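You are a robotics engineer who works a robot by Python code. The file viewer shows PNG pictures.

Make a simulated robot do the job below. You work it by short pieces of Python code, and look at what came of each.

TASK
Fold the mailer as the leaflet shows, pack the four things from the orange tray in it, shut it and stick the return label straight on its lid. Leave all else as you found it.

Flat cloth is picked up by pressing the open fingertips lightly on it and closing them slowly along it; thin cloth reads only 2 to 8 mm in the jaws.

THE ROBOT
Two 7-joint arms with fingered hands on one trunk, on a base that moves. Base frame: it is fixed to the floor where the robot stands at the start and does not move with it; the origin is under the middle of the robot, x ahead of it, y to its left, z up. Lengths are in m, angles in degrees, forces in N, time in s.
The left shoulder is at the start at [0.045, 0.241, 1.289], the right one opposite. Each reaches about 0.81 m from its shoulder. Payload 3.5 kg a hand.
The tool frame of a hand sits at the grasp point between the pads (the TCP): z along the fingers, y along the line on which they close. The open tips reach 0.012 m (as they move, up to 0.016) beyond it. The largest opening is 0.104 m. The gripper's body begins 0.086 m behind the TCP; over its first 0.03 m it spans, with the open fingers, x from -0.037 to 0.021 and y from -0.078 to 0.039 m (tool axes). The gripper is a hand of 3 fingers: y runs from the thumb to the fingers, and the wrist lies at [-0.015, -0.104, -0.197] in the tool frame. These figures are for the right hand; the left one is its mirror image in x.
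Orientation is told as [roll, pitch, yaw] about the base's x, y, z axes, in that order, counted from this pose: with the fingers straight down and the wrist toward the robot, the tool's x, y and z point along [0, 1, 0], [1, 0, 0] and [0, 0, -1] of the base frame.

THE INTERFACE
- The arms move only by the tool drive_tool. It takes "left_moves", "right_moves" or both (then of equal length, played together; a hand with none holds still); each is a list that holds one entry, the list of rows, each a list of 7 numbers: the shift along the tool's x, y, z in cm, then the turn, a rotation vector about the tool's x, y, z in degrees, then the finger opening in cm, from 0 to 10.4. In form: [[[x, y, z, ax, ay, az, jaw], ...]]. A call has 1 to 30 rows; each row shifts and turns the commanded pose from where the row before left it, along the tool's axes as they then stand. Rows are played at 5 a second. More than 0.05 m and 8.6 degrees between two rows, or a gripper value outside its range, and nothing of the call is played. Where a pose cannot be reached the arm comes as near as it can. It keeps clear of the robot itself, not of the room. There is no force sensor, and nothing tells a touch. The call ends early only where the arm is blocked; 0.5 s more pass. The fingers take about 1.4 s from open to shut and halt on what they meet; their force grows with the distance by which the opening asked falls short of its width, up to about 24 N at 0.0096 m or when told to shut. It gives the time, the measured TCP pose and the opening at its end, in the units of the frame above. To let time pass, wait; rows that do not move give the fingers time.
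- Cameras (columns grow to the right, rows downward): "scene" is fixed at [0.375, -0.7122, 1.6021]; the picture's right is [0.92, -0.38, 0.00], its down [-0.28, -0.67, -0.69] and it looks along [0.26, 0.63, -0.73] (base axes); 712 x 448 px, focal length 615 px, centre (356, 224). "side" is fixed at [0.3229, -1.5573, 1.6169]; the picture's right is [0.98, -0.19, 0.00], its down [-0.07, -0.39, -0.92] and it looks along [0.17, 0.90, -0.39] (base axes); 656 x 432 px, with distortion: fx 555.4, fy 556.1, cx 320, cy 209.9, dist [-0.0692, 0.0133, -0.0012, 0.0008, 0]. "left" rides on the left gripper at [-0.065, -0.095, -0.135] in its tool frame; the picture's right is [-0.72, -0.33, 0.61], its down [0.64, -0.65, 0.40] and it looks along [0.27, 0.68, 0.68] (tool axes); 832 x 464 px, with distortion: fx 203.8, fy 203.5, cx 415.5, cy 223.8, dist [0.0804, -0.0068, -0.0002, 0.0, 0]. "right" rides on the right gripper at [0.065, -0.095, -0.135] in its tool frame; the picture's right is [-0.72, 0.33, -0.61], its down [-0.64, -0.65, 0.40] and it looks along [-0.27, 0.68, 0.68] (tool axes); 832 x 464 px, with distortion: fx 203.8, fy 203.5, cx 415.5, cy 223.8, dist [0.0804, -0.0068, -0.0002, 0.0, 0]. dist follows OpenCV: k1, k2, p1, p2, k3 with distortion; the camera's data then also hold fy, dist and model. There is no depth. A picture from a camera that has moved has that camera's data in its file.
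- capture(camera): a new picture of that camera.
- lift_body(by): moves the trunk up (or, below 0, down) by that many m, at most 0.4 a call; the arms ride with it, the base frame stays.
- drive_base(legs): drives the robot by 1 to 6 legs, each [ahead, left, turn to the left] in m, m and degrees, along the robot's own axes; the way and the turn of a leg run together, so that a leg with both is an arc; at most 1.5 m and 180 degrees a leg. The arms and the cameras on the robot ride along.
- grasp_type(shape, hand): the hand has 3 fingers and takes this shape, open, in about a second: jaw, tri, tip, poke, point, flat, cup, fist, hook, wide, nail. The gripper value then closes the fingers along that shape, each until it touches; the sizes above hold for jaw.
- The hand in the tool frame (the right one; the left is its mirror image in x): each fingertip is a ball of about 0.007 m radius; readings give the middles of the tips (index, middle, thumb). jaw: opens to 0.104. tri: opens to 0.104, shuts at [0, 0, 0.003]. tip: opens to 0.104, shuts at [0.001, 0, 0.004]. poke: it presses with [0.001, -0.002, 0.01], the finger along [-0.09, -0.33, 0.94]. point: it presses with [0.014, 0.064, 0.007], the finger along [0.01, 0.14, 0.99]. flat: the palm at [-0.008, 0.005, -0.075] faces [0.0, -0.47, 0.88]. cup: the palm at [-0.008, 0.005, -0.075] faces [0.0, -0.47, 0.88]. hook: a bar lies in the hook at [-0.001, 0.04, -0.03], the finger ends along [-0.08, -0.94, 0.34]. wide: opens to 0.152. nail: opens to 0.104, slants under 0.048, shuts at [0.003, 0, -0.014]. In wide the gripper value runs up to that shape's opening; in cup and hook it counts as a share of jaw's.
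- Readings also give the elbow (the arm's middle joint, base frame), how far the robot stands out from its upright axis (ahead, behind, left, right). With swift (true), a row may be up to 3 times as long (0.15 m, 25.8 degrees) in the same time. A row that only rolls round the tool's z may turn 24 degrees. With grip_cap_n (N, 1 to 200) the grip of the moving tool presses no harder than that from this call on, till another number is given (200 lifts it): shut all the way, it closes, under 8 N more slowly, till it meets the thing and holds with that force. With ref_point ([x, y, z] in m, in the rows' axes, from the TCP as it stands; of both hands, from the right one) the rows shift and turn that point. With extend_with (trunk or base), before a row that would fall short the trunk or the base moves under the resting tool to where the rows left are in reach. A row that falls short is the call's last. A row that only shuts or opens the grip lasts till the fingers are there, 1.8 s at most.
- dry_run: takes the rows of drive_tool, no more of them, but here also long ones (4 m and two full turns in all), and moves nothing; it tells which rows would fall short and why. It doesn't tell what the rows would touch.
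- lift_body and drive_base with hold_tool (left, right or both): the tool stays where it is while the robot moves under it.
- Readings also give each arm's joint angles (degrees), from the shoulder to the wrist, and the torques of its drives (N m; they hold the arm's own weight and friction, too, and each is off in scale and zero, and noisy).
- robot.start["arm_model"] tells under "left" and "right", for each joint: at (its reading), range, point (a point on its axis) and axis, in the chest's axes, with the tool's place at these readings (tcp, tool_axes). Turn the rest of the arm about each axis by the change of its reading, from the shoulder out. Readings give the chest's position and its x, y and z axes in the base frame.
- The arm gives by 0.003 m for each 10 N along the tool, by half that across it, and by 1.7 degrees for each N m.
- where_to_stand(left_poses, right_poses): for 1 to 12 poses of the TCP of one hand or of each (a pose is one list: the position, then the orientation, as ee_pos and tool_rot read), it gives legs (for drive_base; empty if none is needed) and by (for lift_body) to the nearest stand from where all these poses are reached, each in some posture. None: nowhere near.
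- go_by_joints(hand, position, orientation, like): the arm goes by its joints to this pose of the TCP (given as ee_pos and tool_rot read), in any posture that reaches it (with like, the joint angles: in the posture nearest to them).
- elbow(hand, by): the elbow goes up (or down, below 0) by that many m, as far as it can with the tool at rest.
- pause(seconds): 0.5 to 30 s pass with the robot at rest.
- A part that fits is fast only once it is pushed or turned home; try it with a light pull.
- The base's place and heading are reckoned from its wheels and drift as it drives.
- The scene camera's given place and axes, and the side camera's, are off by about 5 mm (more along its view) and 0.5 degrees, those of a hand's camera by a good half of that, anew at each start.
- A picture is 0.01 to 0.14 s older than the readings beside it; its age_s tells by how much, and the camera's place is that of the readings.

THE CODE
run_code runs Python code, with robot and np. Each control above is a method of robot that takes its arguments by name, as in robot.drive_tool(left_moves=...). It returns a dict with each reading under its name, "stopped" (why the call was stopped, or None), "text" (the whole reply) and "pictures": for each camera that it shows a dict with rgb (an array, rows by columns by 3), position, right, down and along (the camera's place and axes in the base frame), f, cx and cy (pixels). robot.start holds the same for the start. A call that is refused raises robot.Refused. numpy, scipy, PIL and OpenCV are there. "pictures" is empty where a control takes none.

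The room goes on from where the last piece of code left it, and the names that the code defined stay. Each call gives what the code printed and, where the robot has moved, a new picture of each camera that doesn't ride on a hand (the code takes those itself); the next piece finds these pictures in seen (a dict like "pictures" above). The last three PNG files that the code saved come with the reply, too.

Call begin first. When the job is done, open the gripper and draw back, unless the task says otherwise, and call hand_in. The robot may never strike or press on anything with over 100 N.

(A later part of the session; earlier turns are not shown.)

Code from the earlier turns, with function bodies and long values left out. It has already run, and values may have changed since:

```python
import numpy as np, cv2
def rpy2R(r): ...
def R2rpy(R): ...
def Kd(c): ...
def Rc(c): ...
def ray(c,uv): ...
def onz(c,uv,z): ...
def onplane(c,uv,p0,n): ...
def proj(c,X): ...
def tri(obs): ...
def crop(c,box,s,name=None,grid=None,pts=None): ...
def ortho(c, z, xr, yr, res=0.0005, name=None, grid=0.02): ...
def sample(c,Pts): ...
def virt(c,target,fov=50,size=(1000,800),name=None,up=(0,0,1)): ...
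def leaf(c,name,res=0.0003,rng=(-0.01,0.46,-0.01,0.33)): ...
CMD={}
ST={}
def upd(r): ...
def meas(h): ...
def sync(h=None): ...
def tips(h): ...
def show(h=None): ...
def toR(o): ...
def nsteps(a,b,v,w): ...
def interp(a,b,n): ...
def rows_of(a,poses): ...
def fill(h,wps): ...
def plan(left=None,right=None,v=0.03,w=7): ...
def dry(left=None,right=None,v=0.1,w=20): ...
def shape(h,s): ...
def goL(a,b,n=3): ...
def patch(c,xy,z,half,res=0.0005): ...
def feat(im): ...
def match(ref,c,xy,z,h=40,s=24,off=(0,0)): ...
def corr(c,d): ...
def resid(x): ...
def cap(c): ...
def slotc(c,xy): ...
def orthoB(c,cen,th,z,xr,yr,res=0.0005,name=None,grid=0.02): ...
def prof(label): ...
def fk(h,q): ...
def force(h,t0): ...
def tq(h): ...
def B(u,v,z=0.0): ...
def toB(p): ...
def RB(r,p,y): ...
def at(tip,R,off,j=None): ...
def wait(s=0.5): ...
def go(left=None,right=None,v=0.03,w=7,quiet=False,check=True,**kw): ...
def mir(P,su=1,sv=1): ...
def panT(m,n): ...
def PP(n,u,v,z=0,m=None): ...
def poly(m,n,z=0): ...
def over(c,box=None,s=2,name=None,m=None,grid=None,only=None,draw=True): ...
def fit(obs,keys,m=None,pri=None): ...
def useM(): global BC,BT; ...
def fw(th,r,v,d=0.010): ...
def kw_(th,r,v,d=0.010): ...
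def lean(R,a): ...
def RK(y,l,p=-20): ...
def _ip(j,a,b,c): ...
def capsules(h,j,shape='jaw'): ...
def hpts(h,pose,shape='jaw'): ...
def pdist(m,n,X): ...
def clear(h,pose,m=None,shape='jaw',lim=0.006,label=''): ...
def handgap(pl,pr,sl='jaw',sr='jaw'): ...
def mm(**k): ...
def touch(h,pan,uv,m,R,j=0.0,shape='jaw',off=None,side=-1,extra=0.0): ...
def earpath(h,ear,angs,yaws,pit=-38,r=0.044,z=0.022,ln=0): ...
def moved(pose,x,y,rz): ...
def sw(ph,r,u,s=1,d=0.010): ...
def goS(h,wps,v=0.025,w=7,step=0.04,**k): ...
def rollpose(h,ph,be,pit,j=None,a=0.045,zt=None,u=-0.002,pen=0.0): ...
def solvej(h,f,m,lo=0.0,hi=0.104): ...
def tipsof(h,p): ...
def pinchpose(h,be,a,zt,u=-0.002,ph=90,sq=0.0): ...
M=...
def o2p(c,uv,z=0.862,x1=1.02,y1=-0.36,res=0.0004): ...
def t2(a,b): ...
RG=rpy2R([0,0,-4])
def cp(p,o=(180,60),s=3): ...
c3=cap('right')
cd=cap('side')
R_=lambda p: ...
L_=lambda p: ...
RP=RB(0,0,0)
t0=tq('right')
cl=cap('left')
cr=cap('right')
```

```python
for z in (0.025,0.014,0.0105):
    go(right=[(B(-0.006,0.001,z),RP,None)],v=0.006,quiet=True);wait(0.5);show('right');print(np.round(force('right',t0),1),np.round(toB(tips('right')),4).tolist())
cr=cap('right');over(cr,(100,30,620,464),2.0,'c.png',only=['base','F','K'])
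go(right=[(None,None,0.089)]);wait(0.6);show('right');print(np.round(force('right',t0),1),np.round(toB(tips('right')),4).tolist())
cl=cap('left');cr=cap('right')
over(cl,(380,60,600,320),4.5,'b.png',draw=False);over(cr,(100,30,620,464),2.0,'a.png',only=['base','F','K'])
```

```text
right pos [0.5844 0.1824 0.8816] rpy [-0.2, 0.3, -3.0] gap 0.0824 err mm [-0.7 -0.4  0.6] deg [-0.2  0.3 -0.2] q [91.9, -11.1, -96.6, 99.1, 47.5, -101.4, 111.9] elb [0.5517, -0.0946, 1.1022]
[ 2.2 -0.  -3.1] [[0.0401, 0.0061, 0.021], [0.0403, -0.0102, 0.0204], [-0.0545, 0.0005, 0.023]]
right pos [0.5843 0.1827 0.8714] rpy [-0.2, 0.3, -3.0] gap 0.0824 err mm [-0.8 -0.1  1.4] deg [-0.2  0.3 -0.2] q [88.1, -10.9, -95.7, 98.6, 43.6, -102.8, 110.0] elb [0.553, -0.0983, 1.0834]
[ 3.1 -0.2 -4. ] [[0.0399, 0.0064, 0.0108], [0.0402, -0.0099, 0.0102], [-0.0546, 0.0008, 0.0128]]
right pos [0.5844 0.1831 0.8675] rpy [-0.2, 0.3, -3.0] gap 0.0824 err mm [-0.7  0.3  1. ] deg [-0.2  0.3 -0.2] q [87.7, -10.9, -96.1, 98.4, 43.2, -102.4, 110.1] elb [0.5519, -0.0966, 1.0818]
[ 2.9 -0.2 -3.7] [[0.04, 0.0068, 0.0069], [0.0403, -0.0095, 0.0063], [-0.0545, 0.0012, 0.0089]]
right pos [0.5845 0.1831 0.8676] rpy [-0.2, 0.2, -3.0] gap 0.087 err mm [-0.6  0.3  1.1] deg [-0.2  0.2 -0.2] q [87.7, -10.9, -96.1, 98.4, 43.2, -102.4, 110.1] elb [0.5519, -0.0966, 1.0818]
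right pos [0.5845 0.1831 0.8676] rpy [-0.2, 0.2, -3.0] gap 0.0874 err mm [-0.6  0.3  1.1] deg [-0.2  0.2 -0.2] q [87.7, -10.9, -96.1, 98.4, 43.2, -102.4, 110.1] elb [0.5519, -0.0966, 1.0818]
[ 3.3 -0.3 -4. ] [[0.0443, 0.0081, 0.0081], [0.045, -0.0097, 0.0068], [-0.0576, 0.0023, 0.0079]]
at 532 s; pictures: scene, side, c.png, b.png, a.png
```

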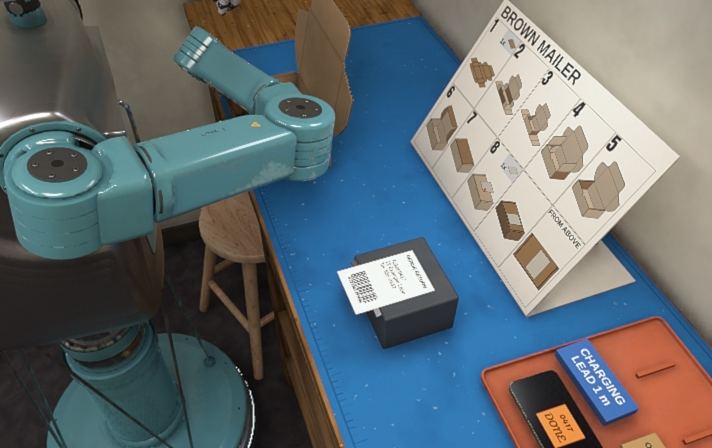

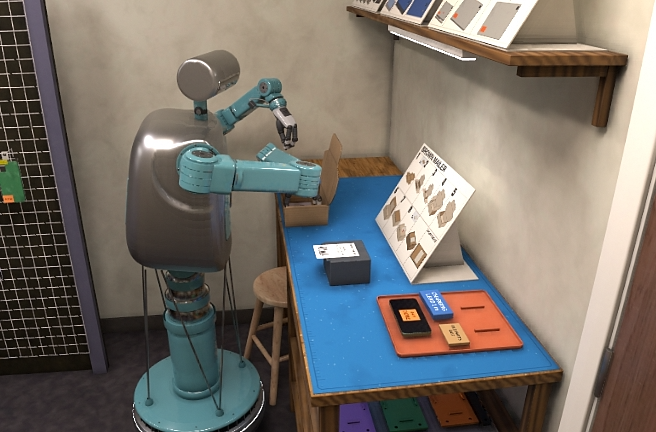

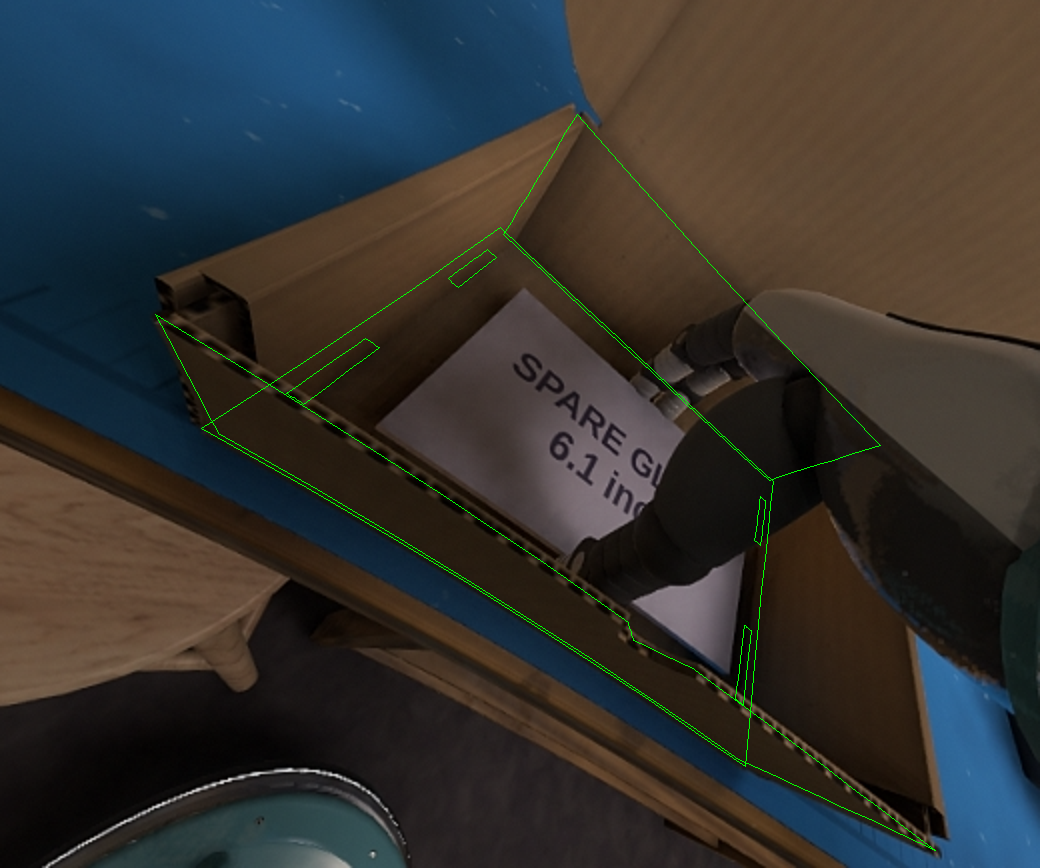

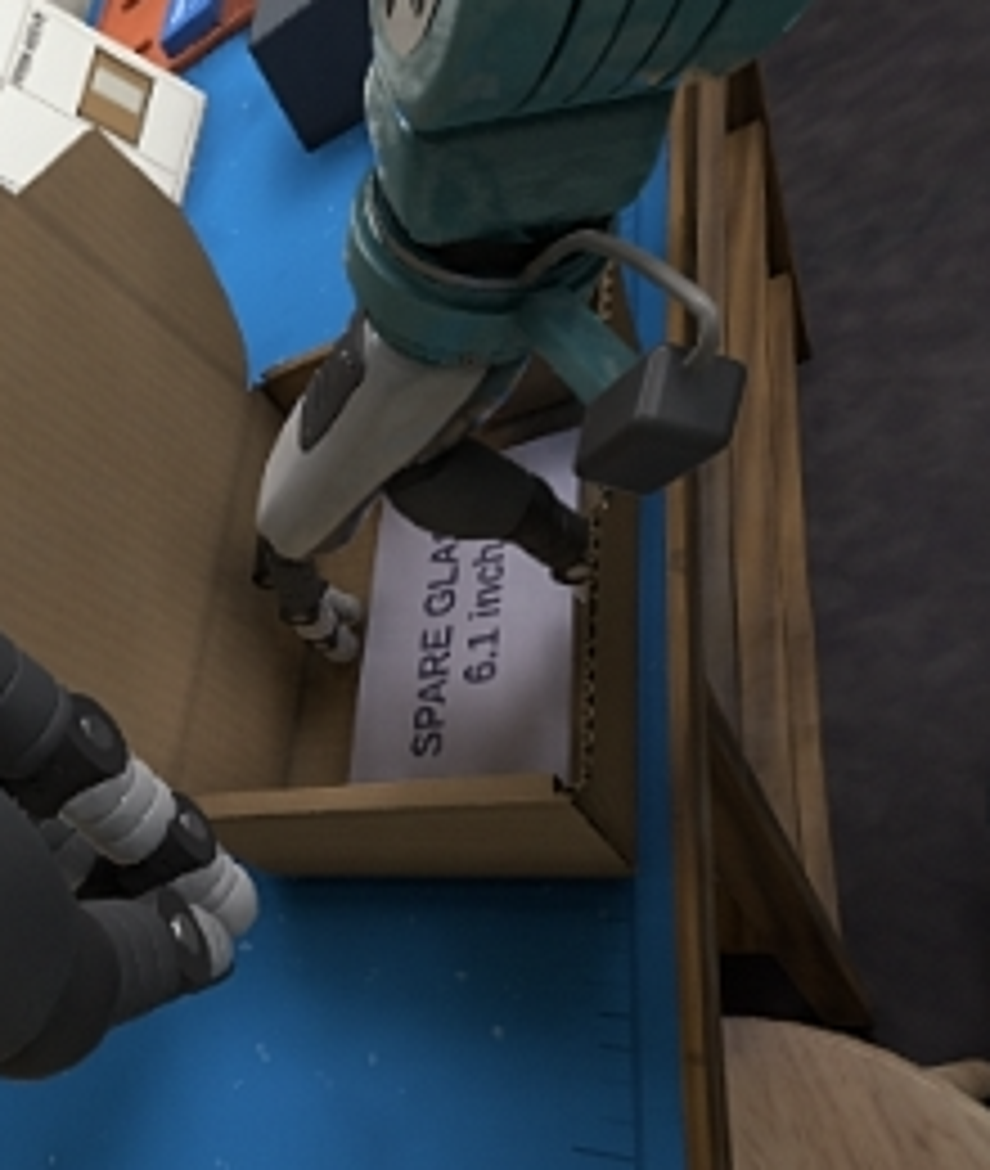

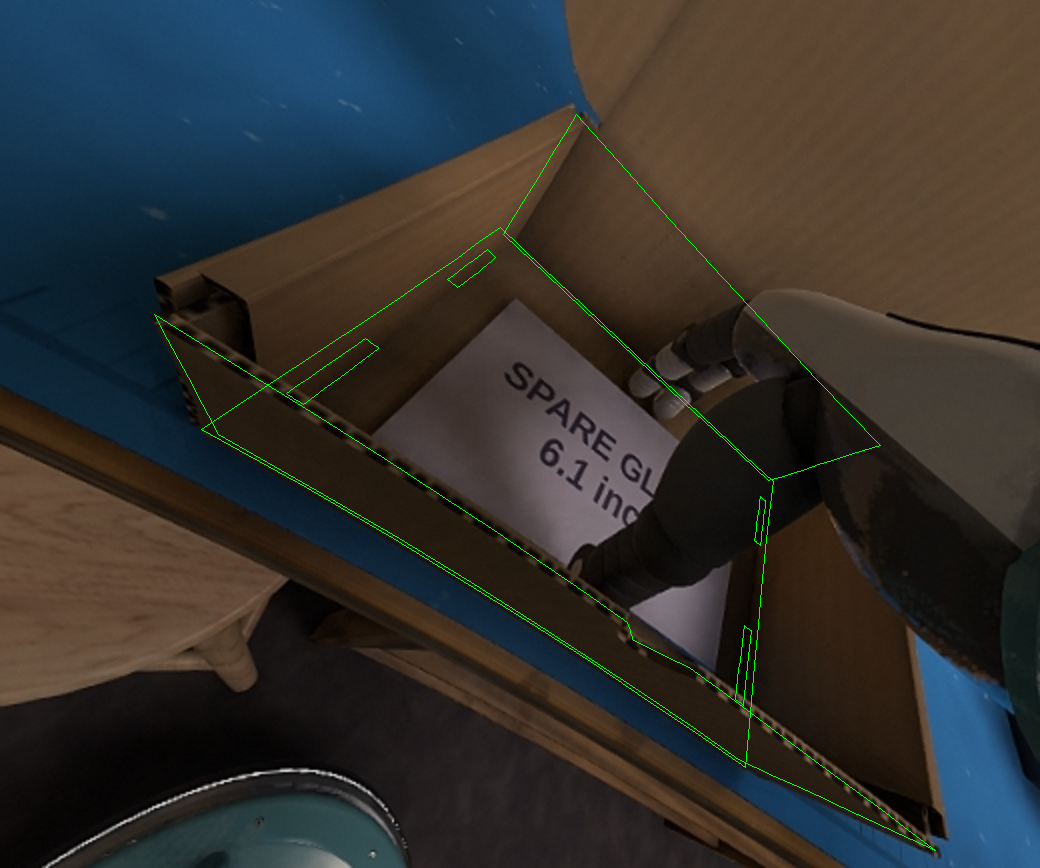

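```python
go(right=[(B(-0.006,0.001,0.05),RP,0.087),(B(-0.008,0.0,0.12),RP,0.06)],v=0.015)
go(right=[((0.575,0.05,1.0),RP,0.0)],left=[((0.54,0.37,1.10),(0,0,-55),0.0)]);wait(0.5)
cr=cap('right');ortho(cr,0.860,(0.48,0.70),(0.05,0.32),0.00025,'a.png',0.01)
go(right=[((0.62,-0.14,1.03),RP,0.0)])
r=upd(robot.drive_base(legs=[[0,-0.32,0]]));sync();print(ST['robot x, y, heading'])
go(right=[((0.76,-0.62,1.0),(0,0,0),0.0),((0.76,-0.62,0.95),(0,0,0),0.0)]);wait(0.5)
c1b=cap('right')
ortho(c1b,0.873,(0.68,0.90),(-0.66,-0.39),0.00025,'b.png',0.01)
```

```text
right pos [0.5824 0.1812 0.9753] rpy [-0.2, 0.3, -3.0] gap 0.0637 err mm [-0.6 -0.7 -0.7] deg [-0.2  0.3 -0.2] q [108.1, -11.0, -90.8, 100.9, 63.8, -101.6, 112.5] elb [0.5533, -0.0968, 1.1887]
left pos [0.5397 0.3711 1.0993] rpy [-0.2, 0.2, -54.9] gap 0.0 err mm [-0.3  1.1 -0.7] deg [0.  0.3 0.1] q [47.4, 78.0, 3.4, 125.0, 114.0, -92.5, -7.8] elb [0.324, 0.5918, 1.1157]
right pos [0.5743 0.0484 1.0012] rpy [0.0, 0.2, -2.9] gap 0.0 err mm [-0.7 -1.6  1.2] deg [ 0.   0.2 -0.1] q [117.7, 13.6, -92.5, 128.5, 71.7, -98.0, 117.0] elb [0.5554, -0.223, 1.2384]
right pos [ 0.6174 -0.1413  1.0313] rpy [0.0, 0.2, -2.9] gap 0.0 err mm [-2.6 -1.3  1.3] deg [ 0.   0.2 -0.1] q [119.8, 57.7, -92.1, 138.5, 71.3, -87.9, 84.3] elb [0.4436, -0.425, 1.2126]
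[0.1846, -0.2611, 0.6]
right pos [ 0.7601 -0.6201  0.9507] rpy [-0.2, 0.2, 0.1] gap 0.0 err mm [ 0.1 -0.1  0.7] deg [-0.2  0.2  0.1] q [103.9, 68.0, -95.9, 102.2, 67.2, -58.1, 41.6] elb [0.4106, -0.7662, 1.1598]
at 544 s; pictures: scene, side, a.png, b.png
```

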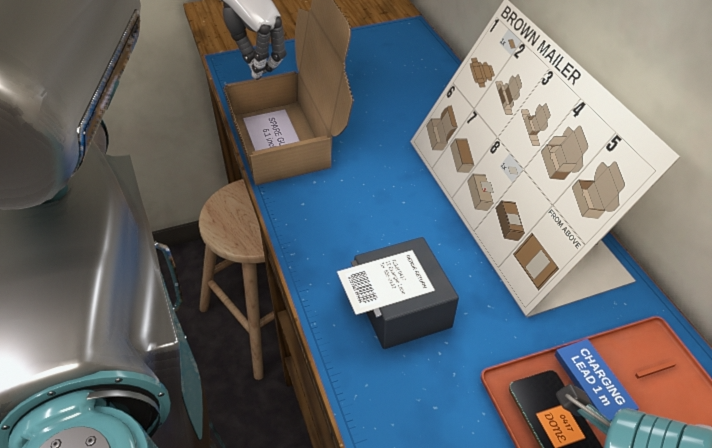

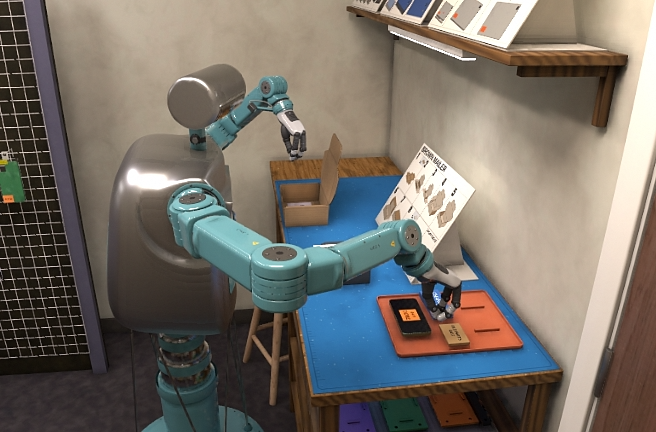

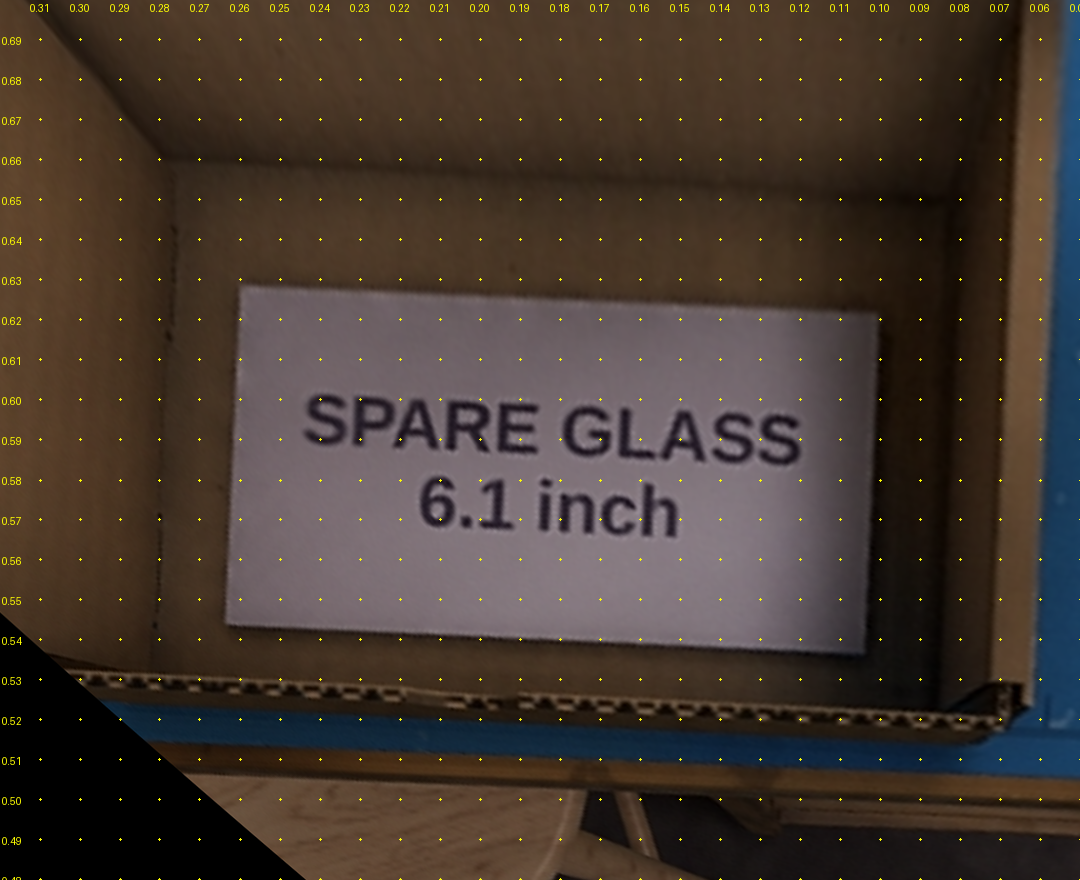

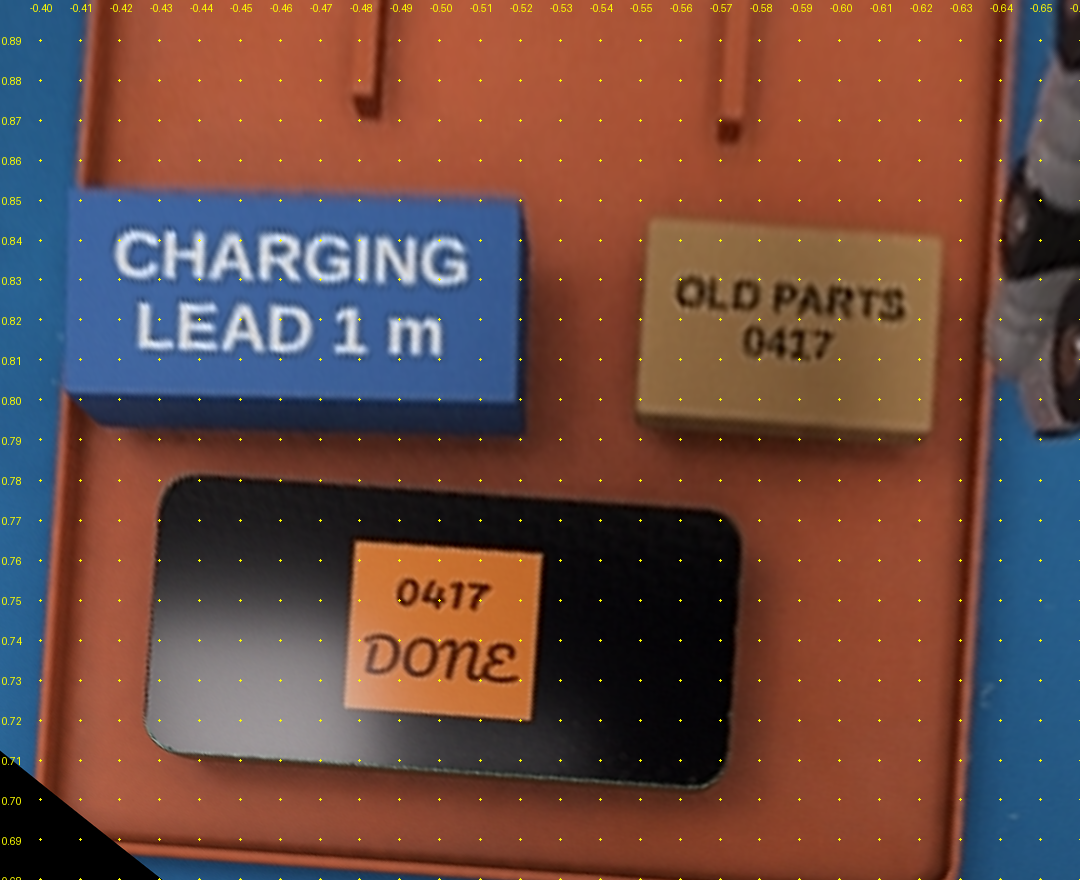

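```python
RBl=rpy2R([0,0,-1.5]);BL=np.array([0.8214,-0.466])
go(right=[((BL[0]+0.002,BL[1],0.94),RBl,0.057),((BL[0]+0.002,BL[1],0.90),RBl,0.057)]);wait(0.6);show('right');t0=tq('right');print(np.round(tips('right'),4).tolist())
go(right=[((BL[0]+0.002,BL[1],0.8775),RBl,0.057)],v=0.006);wait(0.4);print(np.round(force('right',t0),1),np.round(tips('right'),4).tolist())
c3=cap('right');crop(c3,(100,60,620,464),2.2,'a.png')
cd=cap('side');crop(cd,(370,260,530,370),7,'b.png')
```

```text
right pos [ 0.8235 -0.4654  0.9004] rpy [0.2, 0.2, -1.5] gap 0.055 err mm [0.1 0.6 0.4] deg [ 0.2  0.2 -0. ] q [99.5, 40.2, -98.9, 89.9, 56.8, -60.1, 63.2] elb [0.5203, -0.6738, 1.1421]
right pos [ 0.8233 -0.4656  0.9005] rpy [0.2, 0.1, -1.5] gap 0.0551 err mm [-0.1  0.4  0.5] deg [ 0.2  0.1 -0. ] q [99.5, 40.2, -98.9, 90.0, 56.7, -60.1, 63.2] elb [0.5189, -0.6707, 1.1399]
[[0.8591, -0.4599, 0.896], [0.8582, -0.4774, 0.8965], [0.7871, -0.4649, 0.8969]]
right pos [ 0.8246 -0.4648  0.878 ] rpy [0.2, 0.1, -1.5] gap 0.055 err mm [1.2 1.2 0.5] deg [ 0.2  0.1 -0. ] q [97.7, 39.4, -100.9, 88.6, 54.7, -57.4, 64.9] elb [0.521, -0.6671, 1.135]
Traceback (most recent call last):
  File "code91", line 3, in <module>
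    go(right=[((BL[0]+0.002,BL[1],0.8775),RBl,0.057)],v=0.006);wait(0.4);print(np.round(force('right',t0),1),np.round(tips('right'),4).tolist())
                                                               ~~~~^^^^^
Refused: 0.4 is not a number from 0.5 to 30
at 548 s; pictures: scene, side
```

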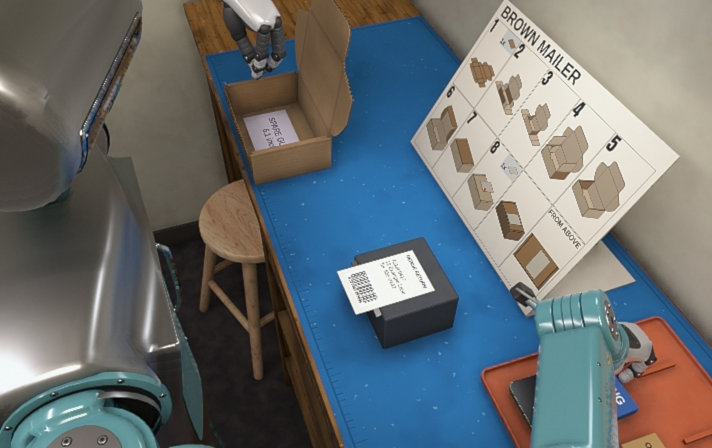

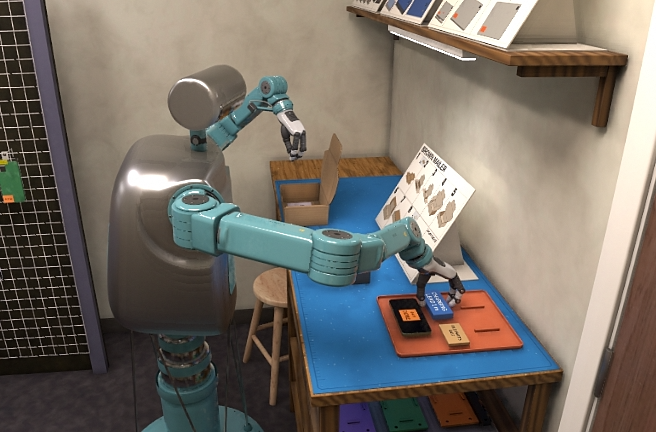

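```python
go(right=[((BL[0],BL[1],0.8755),RBl,0.057)],v=0.004)
go(right=[(None,None,0.035)],grip_cap_n=6);wait(0.5);show('right')
go(right=[((BL[0],BL[1],0.880),RBl,None),((BL[0]+0.0135,BL[1],0.880),RBl,None),((BL[0]+0.0135,BL[1],0.8755),RBl,None)],v=0.005)
go(right=[(None,None,0.06)]);wait(0.5)
go(right=[((BL[0]+0.0135,BL[1],0.92),RBl,0.06),((0.76,-0.62,0.95),(0,0,0),0.08)],v=0.02);wait(0.5)
c1b=cap('right')
ortho(c1b,0.873,(0.68,0.90),(-0.66,-0.39),0.00025,'b.png',0.01)
```

```text
right pos [ 0.8209 -0.4644  0.8754] rpy [0.2, 0.2, -1.5] gap 0.0564 err mm [-0.5  1.6 -0.1] deg [ 0.2  0.2 -0. ] q [97.5, 39.6, -100.9, 89.1, 54.3, -57.4, 65.3] elb [0.5211, -0.6678, 1.1332]
right pos [ 0.8209 -0.4646  0.8753] rpy [0.2, 0.1, -1.5] gap 0.047 err mm [-0.5  1.4 -0.2] deg [ 0.2  0.1 -0. ] q [97.4, 39.6, -100.9, 89.2, 54.2, -57.4, 65.4] elb [0.5206, -0.6686, 1.1324]
right pos [ 0.8209 -0.4645  0.8754] rpy [0.2, 0.1, -1.5] gap 0.047 err mm [-0.5  1.5 -0.1] deg [ 0.2  0.1 -0. ] q [97.4, 39.6, -100.9, 89.2, 54.2, -57.4, 65.4] elb [0.5206, -0.6686, 1.1324]
right pos [ 0.8351 -0.4657  0.8753] rpy [0.1, 0.2, -1.5] gap 0.0469 err mm [ 0.2  0.3 -0.2] deg [ 0.1  0.2 -0. ] q [97.0, 37.8, -100.2, 84.8, 55.7, -56.3, 62.6] elb [0.5269, -0.6622, 1.134]
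right pos [ 0.8351 -0.4655  0.8757] rpy [0.2, 0.1, -1.5] gap 0.0575 err mm [0.2 0.5 0.2] deg [ 0.2  0.1 -0. ] q [97.0, 37.8, -100.2, 84.9, 55.7, -56.3, 62.7] elb [0.5269, -0.6622, 1.134]
right pos [ 0.7611 -0.6198  0.9494] rpy [-0.3, -0.2, 0.2] gap 0.079 err mm [ 1.1  0.2 -0.6] deg [-0.3 -0.2  0.2] q [105.9, 68.2, -98.2, 102.7, 67.3, -57.5, 42.3] elb [0.4102, -0.7682, 1.16]
at 557 s; pictures: scene, side, b.png
```

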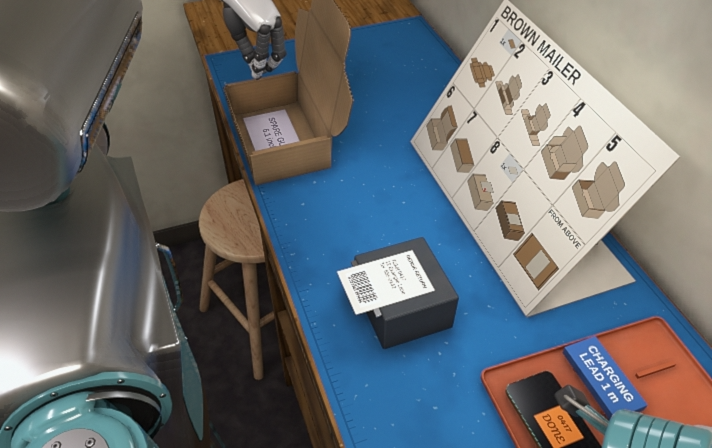

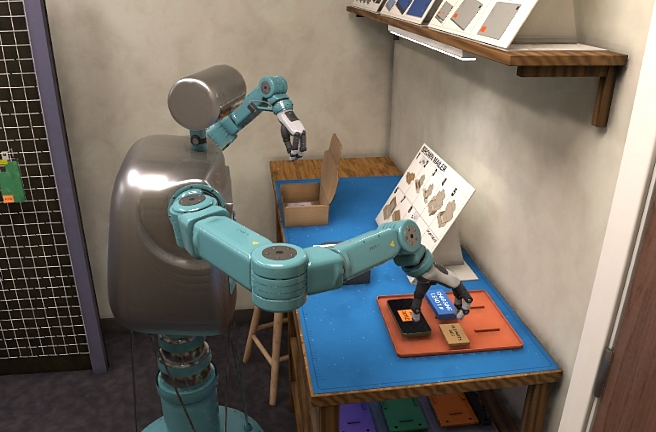

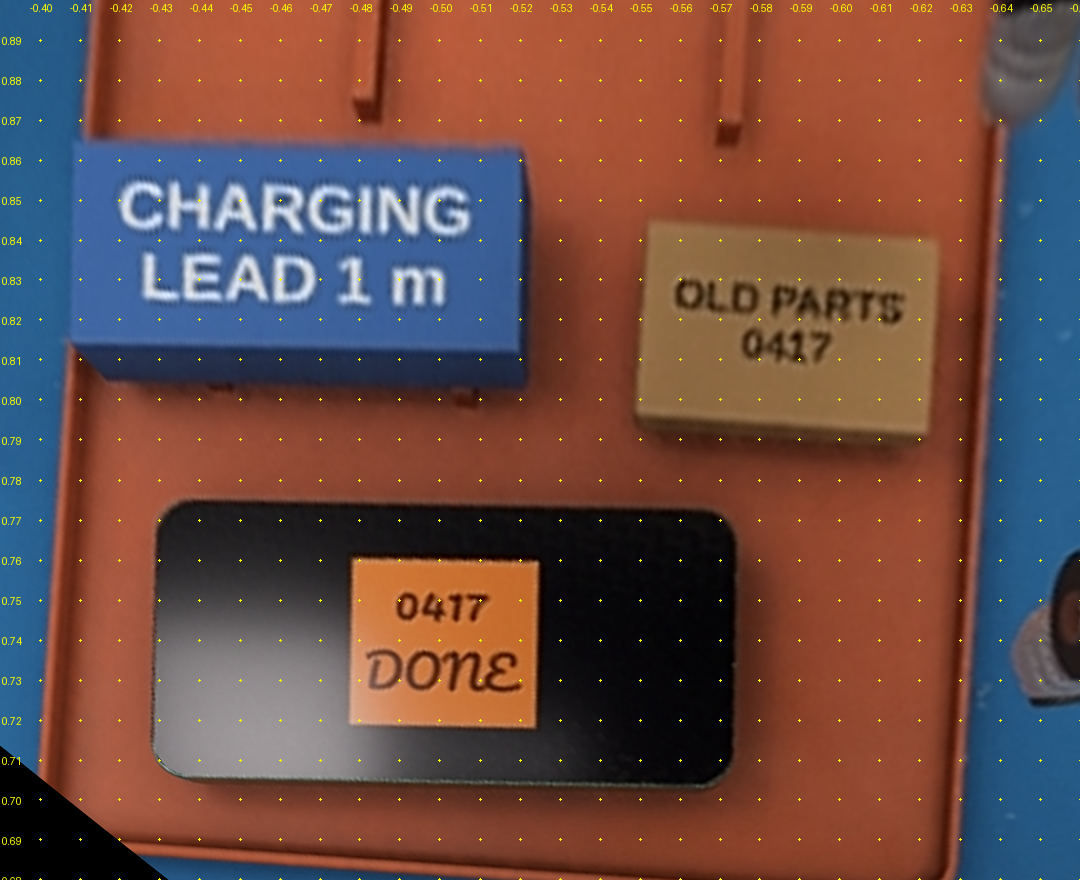

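```python
RPh=rpy2R([0,0,-1.2]);PH=np.array([0.7395,-0.5005])
go(right=[((PH[0],PH[1],0.93),RPh,0.078),((PH[0],PH[1],0.89),RPh,0.078)]);wait(0.5);t0=tq('right')
go(right=[((PH[0],PH[1],0.872),RPh,0.078)],v=0.006);wait(0.5);print(np.round(force('right',t0),1),np.round(tips('right'),4).tolist())
go(right=[(None,None,0.055)],grip_cap_n=15);wait(0.6);show('right');print(np.round(tips('right'),4).tolist())
c3=cap('right');crop(c3,(180,60,620,400),2.5,'a.png')
go(right=[((PH[0],PH[1],0.895),RPh,None)],v=0.005);wait(1);show('right');print(np.round(tips('right'),4).tolist())
c4=cap('right');crop(c4,(180,60,620,400),2.5,'b.png')
cd=cap('side');crop(cd,(360,260,520,370),7,'c.png')
```

```text
right pos [ 0.7391 -0.4998  0.888 ] rpy [-0.1, 0.2, -1.0] gap 0.078 err mm [-0.4  0.7 -2. ] deg [-0.1  0.2  0.2] q [100.1, 55.2, -102.0, 112.7, 50.1, -63.3, 71.2] elb [0.4674, -0.7303, 1.1444]
right pos [ 0.7397 -0.5004  0.8722] rpy [-0.1, 0.2, -1.1] gap 0.0778 err mm [0.2 0.1 0.2] deg [-0.1  0.2  0.1] q [97.9, 54.7, -102.3, 111.7, 47.7, -61.9, 72.3] elb [0.4689, -0.7272, 1.1328]
[ 0.8 -0.2  0. ] [[0.7872, -0.4942, 0.8677], [0.7864, -0.5113, 0.8678], [0.6924, -0.5, 0.8696]]
right pos [ 0.7394 -0.5004  0.872 ] rpy [0.0, 0.4, -0.9] gap 0.0651 err mm [-0.1  0.1  0. ] deg [0.  0.4 0.3] q [97.8, 54.8, -102.4, 111.8, 47.6, -61.9, 72.3] elb [0.4706, -0.7302, 1.1332]
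right pos [ 0.7395 -0.5003  0.8719] rpy [0.0, 0.4, -0.9] gap 0.0648 err mm [ 0.   0.2 -0.1] deg [0.  0.4 0.3] q [97.8, 54.7, -102.4, 111.8, 47.6, -61.8, 72.3] elb [0.4706, -0.7302, 1.1332]
[[0.7794, -0.4953, 0.8677], [0.7793, -0.5116, 0.8668], [0.6996, -0.4997, 0.8694]]
right pos [ 0.7394 -0.5008  0.894 ] rpy [0.0, 0.4, -0.9] gap 0.0648 err mm [-0.1 -0.3 -1. ] deg [0.  0.4 0.3] q [100.0, 55.4, -100.8, 112.9, 50.7, -64.0, 70.4] elb [0.4654, -0.733, 1.1406]
right pos [ 0.7394 -0.5008  0.8943] rpy [0.0, 0.4, -0.9] gap 0.0648 err mm [-0.1 -0.3 -0.7] deg [0.  0.4 0.3] q [100.0, 55.4, -100.8, 112.9, 50.7, -64.0, 70.4] elb [0.4654, -0.733, 1.1406]
[[0.7793, -0.4958, 0.8901], [0.7792, -0.5121, 0.8892], [0.6995, -0.5002, 0.8918]]
at 565 s; pictures: scene, side, a.png, b.png, c.png
```

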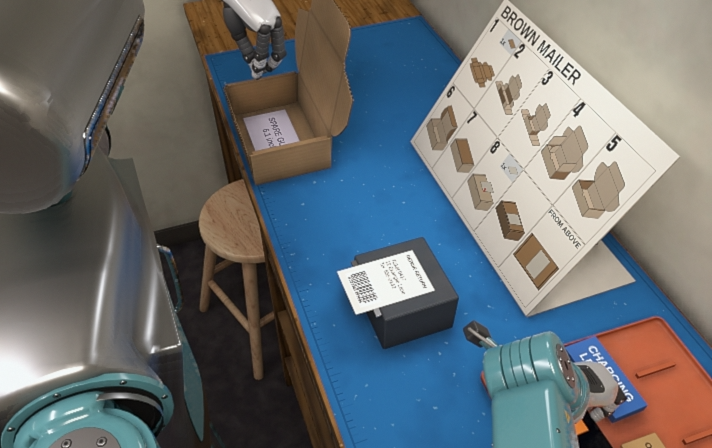

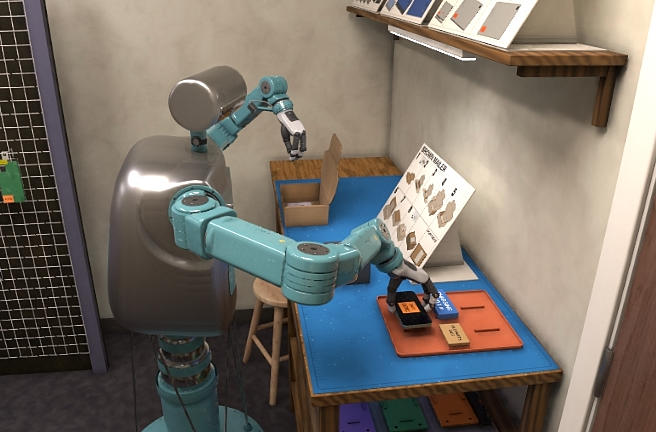

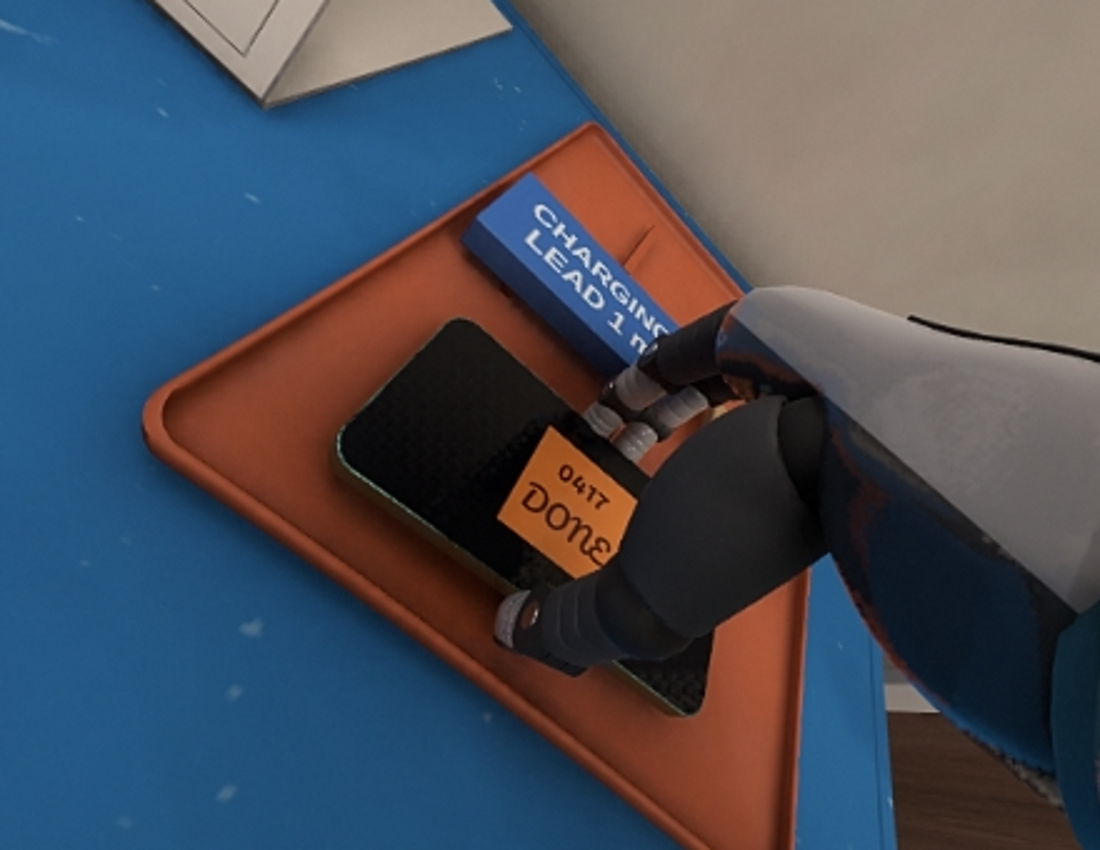

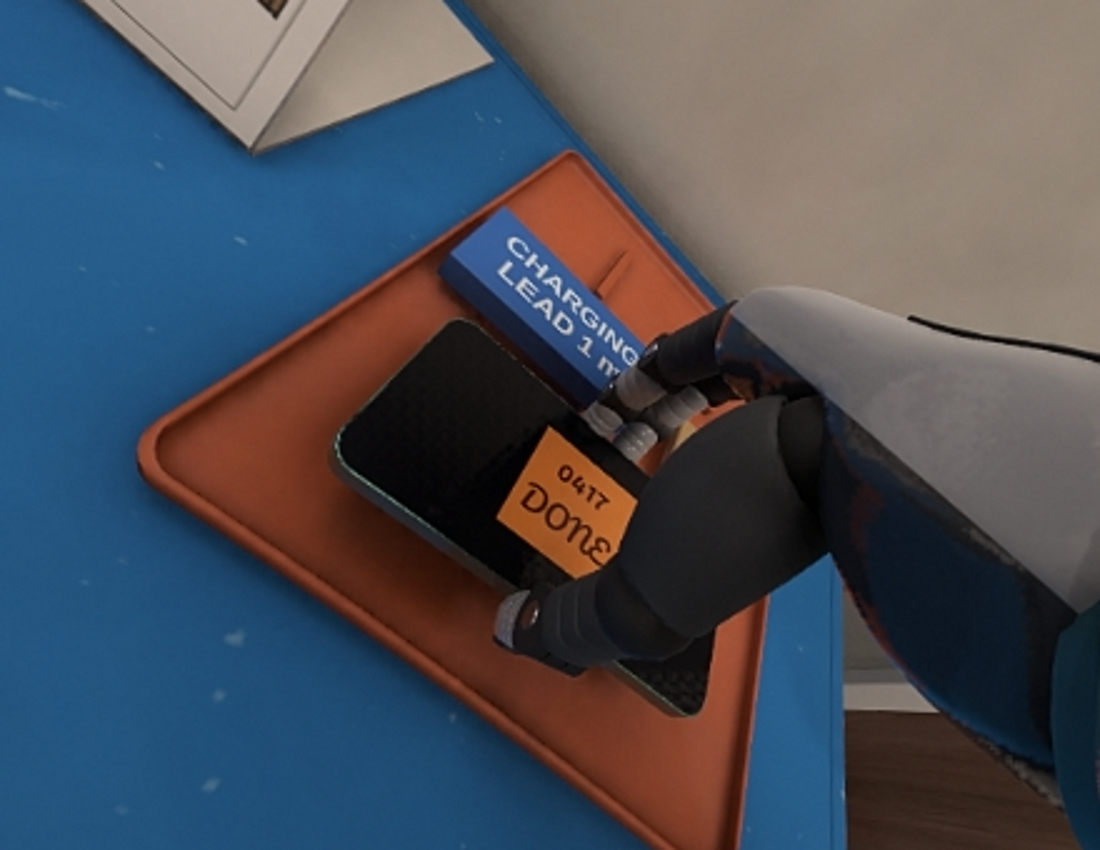

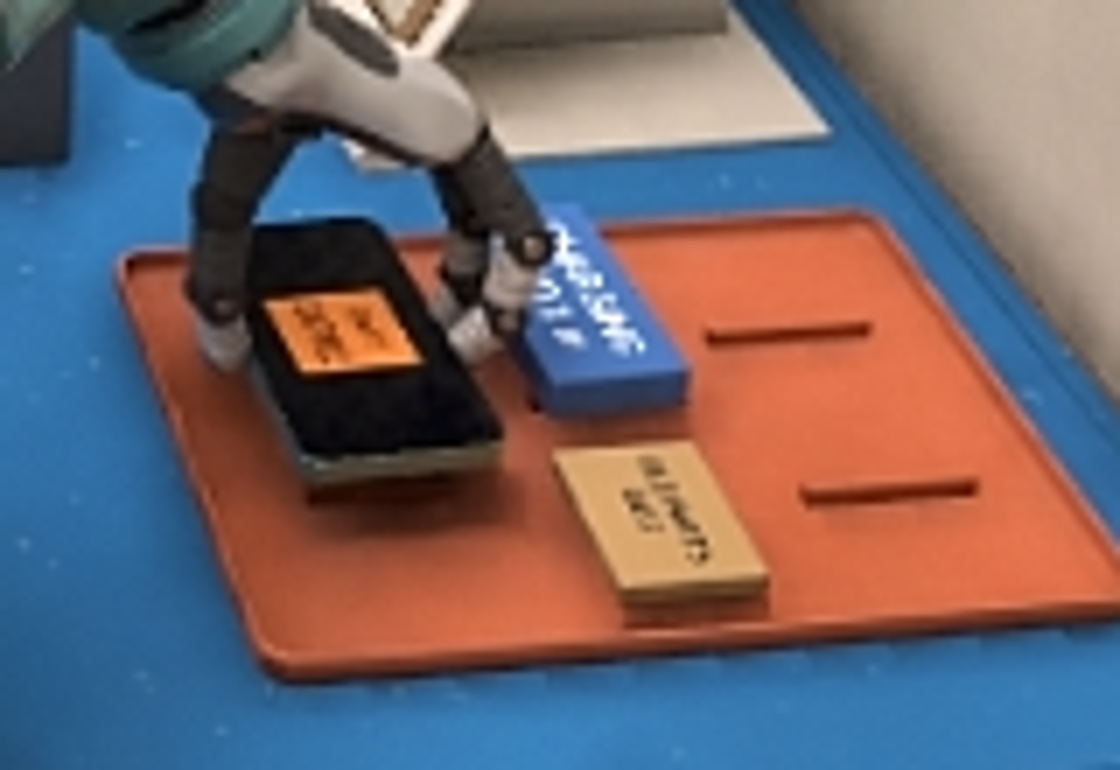

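```python
def tobox():
    go(right=[((CMD['right'][0][0],CMD['right'][0][1],0.98),None,None),((0.64,-0.47,1.01),RP,None)],v=0.02,quiet=True)
    r=upd(robot.drive_base(legs=[[0,0.32,0]]));sync();print(ST['robot x, y, heading'],r['stopped'])
    go(right=[((0.585,0.0,1.0),RP,None),((0.58,0.06,0.99),RP,None)],v=0.02);wait(0.5)
    return cap('right')
cr=tobox()
ortho(cr,0.927,(0.48,0.70),(0.05,0.32),0.00025,'a.png',0.01)
over(cr,(0,0,620,464),2.0,'b.png',only=['base','F','K'])
```

```text
[0.1869, 0.0589, 1.0] None
right pos [0.5805 0.0605 0.99  ] rpy [-0.1, 0.0, -2.7] gap 0.065 err mm [0.5 0.5 0. ] deg [-0.1  0.   0.1] q [113.8, 11.6, -91.8, 126.6, 68.6, -100.2, 116.8] elb [0.5684, -0.2125, 1.2157]
at 574 s; pictures: scene, side, a.png, b.png
```

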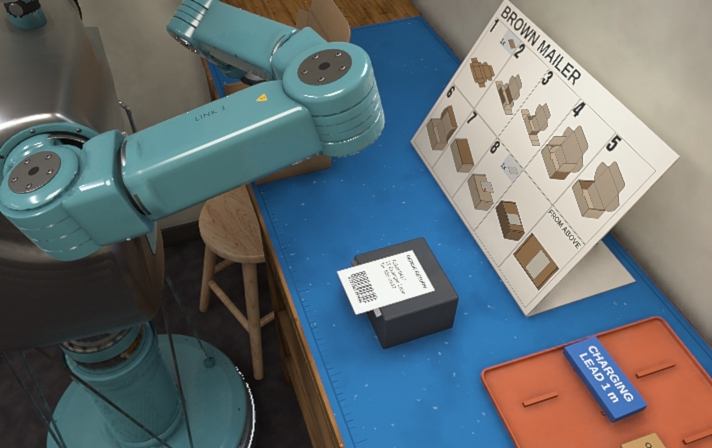

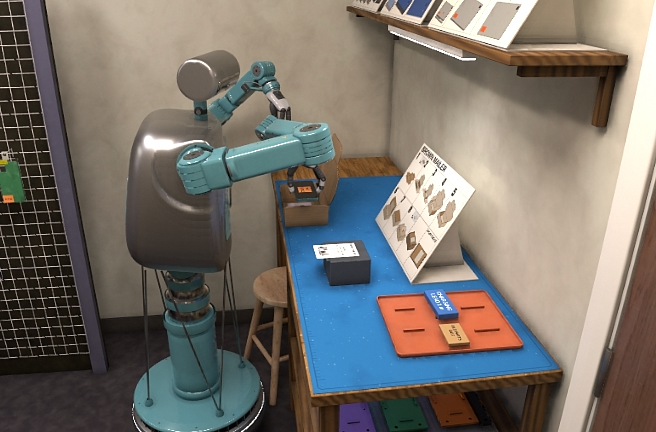

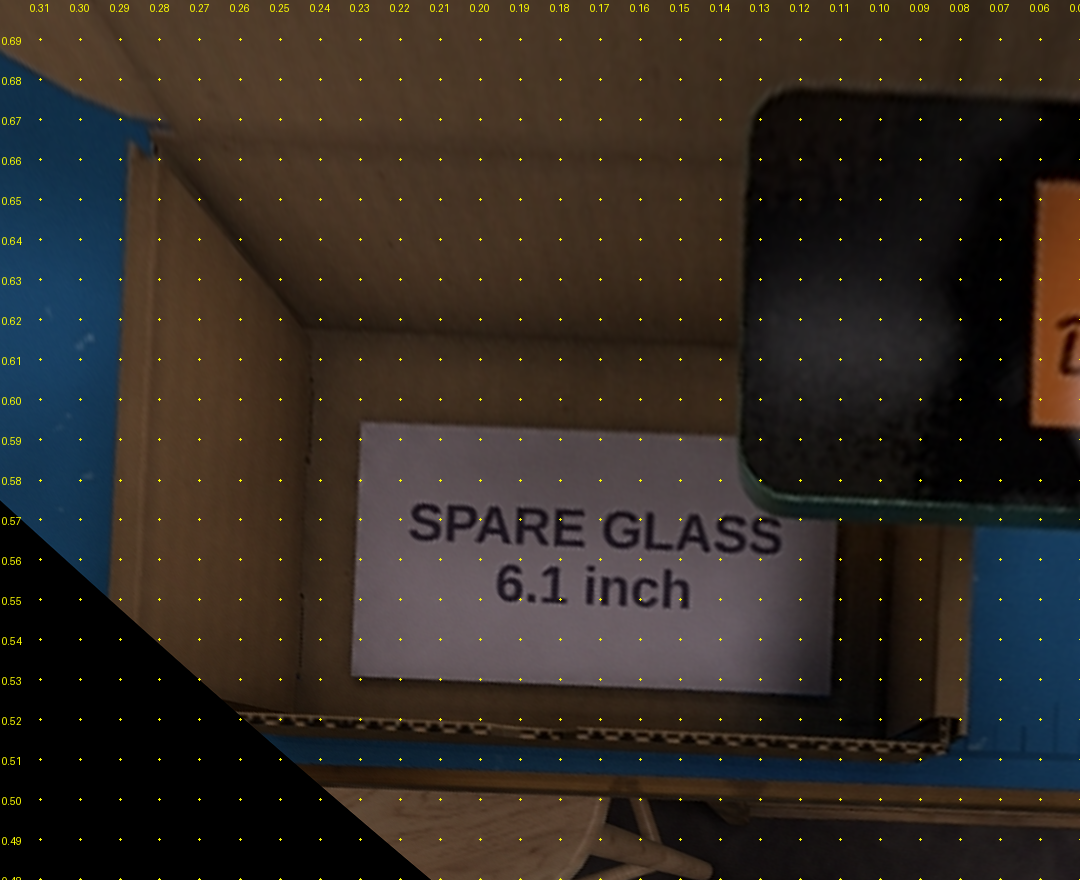

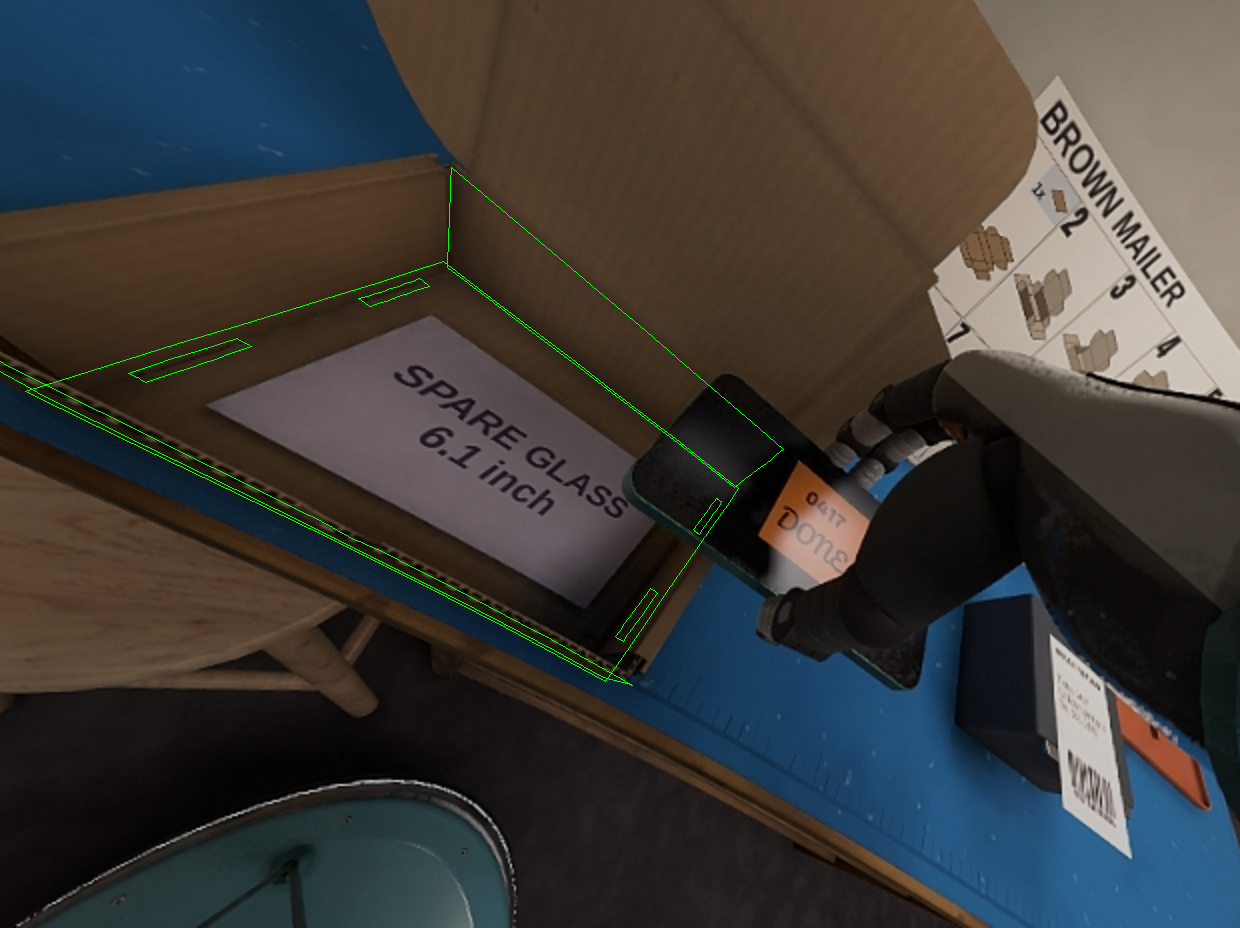

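```python
M.update(y=0.184,rz=-2.5);useM();RP=RB(0,0,0)
go(right=[(B(-0.003,0,0.12),RP,None),(B(-0.001,0,0.06),RP,None)],v=0.018,quiet=True)
go(right=[(B(0.0,0,0.025),RP,None)],v=0.008);wait(0.5);t0=tq('right')
for z in (0.016,0.0125):
    go(right=[(B(0.0,0.0,z),RP,None)],v=0.004,quiet=True);wait(0.5);show('right');print(np.round(force('right',t0),1),np.round(toB(tips('right')),4).tolist())
cr=cap('right');over(cr,(100,30,620,464),2.0,'c.png',draw=False)
go(right=[(None,None,0.075)]);wait(0.6);show('right');print(np.round(force('right',t0),1),np.round(toB(tips('right')),4).tolist())
cr=cap('right');over(cr,(100,30,620,464),2.0,'a.png',draw=False)
```

```text
right pos [0.5899 0.1852 0.881 ] rpy [-0.1, -0.1, -2.7] gap 0.0635 err mm [-1.1  1.2  0. ] deg [-0.1 -0.1 -0.2] q [92.0, -10.9, -96.7, 98.5, 47.2, -101.0, 111.6] elb [0.5586, -0.0936, 1.1006]
right pos [0.5912 0.1848 0.8729] rpy [-0.1, 0.0, -2.7] gap 0.0637 err mm [0.2 0.8 0.9] deg [-0.1  0.  -0.2] q [87.4, -10.5, -95.1, 97.9, 42.6, -102.7, 109.0] elb [0.5521, -0.0985, 1.0798]
[ 0.1 -0.9  0.5] [[0.0394, 0.0072, 0.0128], [0.0401, -0.01, 0.0121], [-0.0393, 0.0004, 0.0134]]
right pos [0.59   0.1855 0.8703] rpy [-0.1, 0.2, -2.9] gap 0.0634 err mm [-1.   1.5  1.8] deg [-0.1  0.2 -0.4] q [87.1, -10.4, -95.2, 97.6, 42.5, -102.3, 108.9] elb [0.5551, -0.0987, 1.0817]
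[ 0.5 -0.   2.8] [[0.0382, 0.0077, 0.0101], [0.0388, -0.0095, 0.0094], [-0.0406, 0.0012, 0.0109]]
right pos [0.5922 0.184  0.8687] rpy [-0.1, 0.1, -2.9] gap 0.0756 err mm [1.2 0.  0.2] deg [-0.1  0.1 -0.4] q [87.0, -10.4, -95.4, 97.6, 42.3, -102.3, 109.0] elb [0.5551, -0.0987, 1.0817]
right pos [0.5921 0.1841 0.8687] rpy [0.0, 0.0, -2.8] gap 0.0739 err mm [1.1 0.1 0.2] deg [ 0.   0.  -0.3] q [87.1, -10.5, -95.4, 97.7, 42.3, -102.3, 109.0] elb [0.5551, -0.0987, 1.0817]
[ 0.6 -0.6  1.1] [[0.0462, 0.0062, 0.0095], [0.0466, -0.0109, 0.0088], [-0.0458, 0.0007, 0.0105]]
at 583 s; pictures: scene, side, c.png, a.png
```

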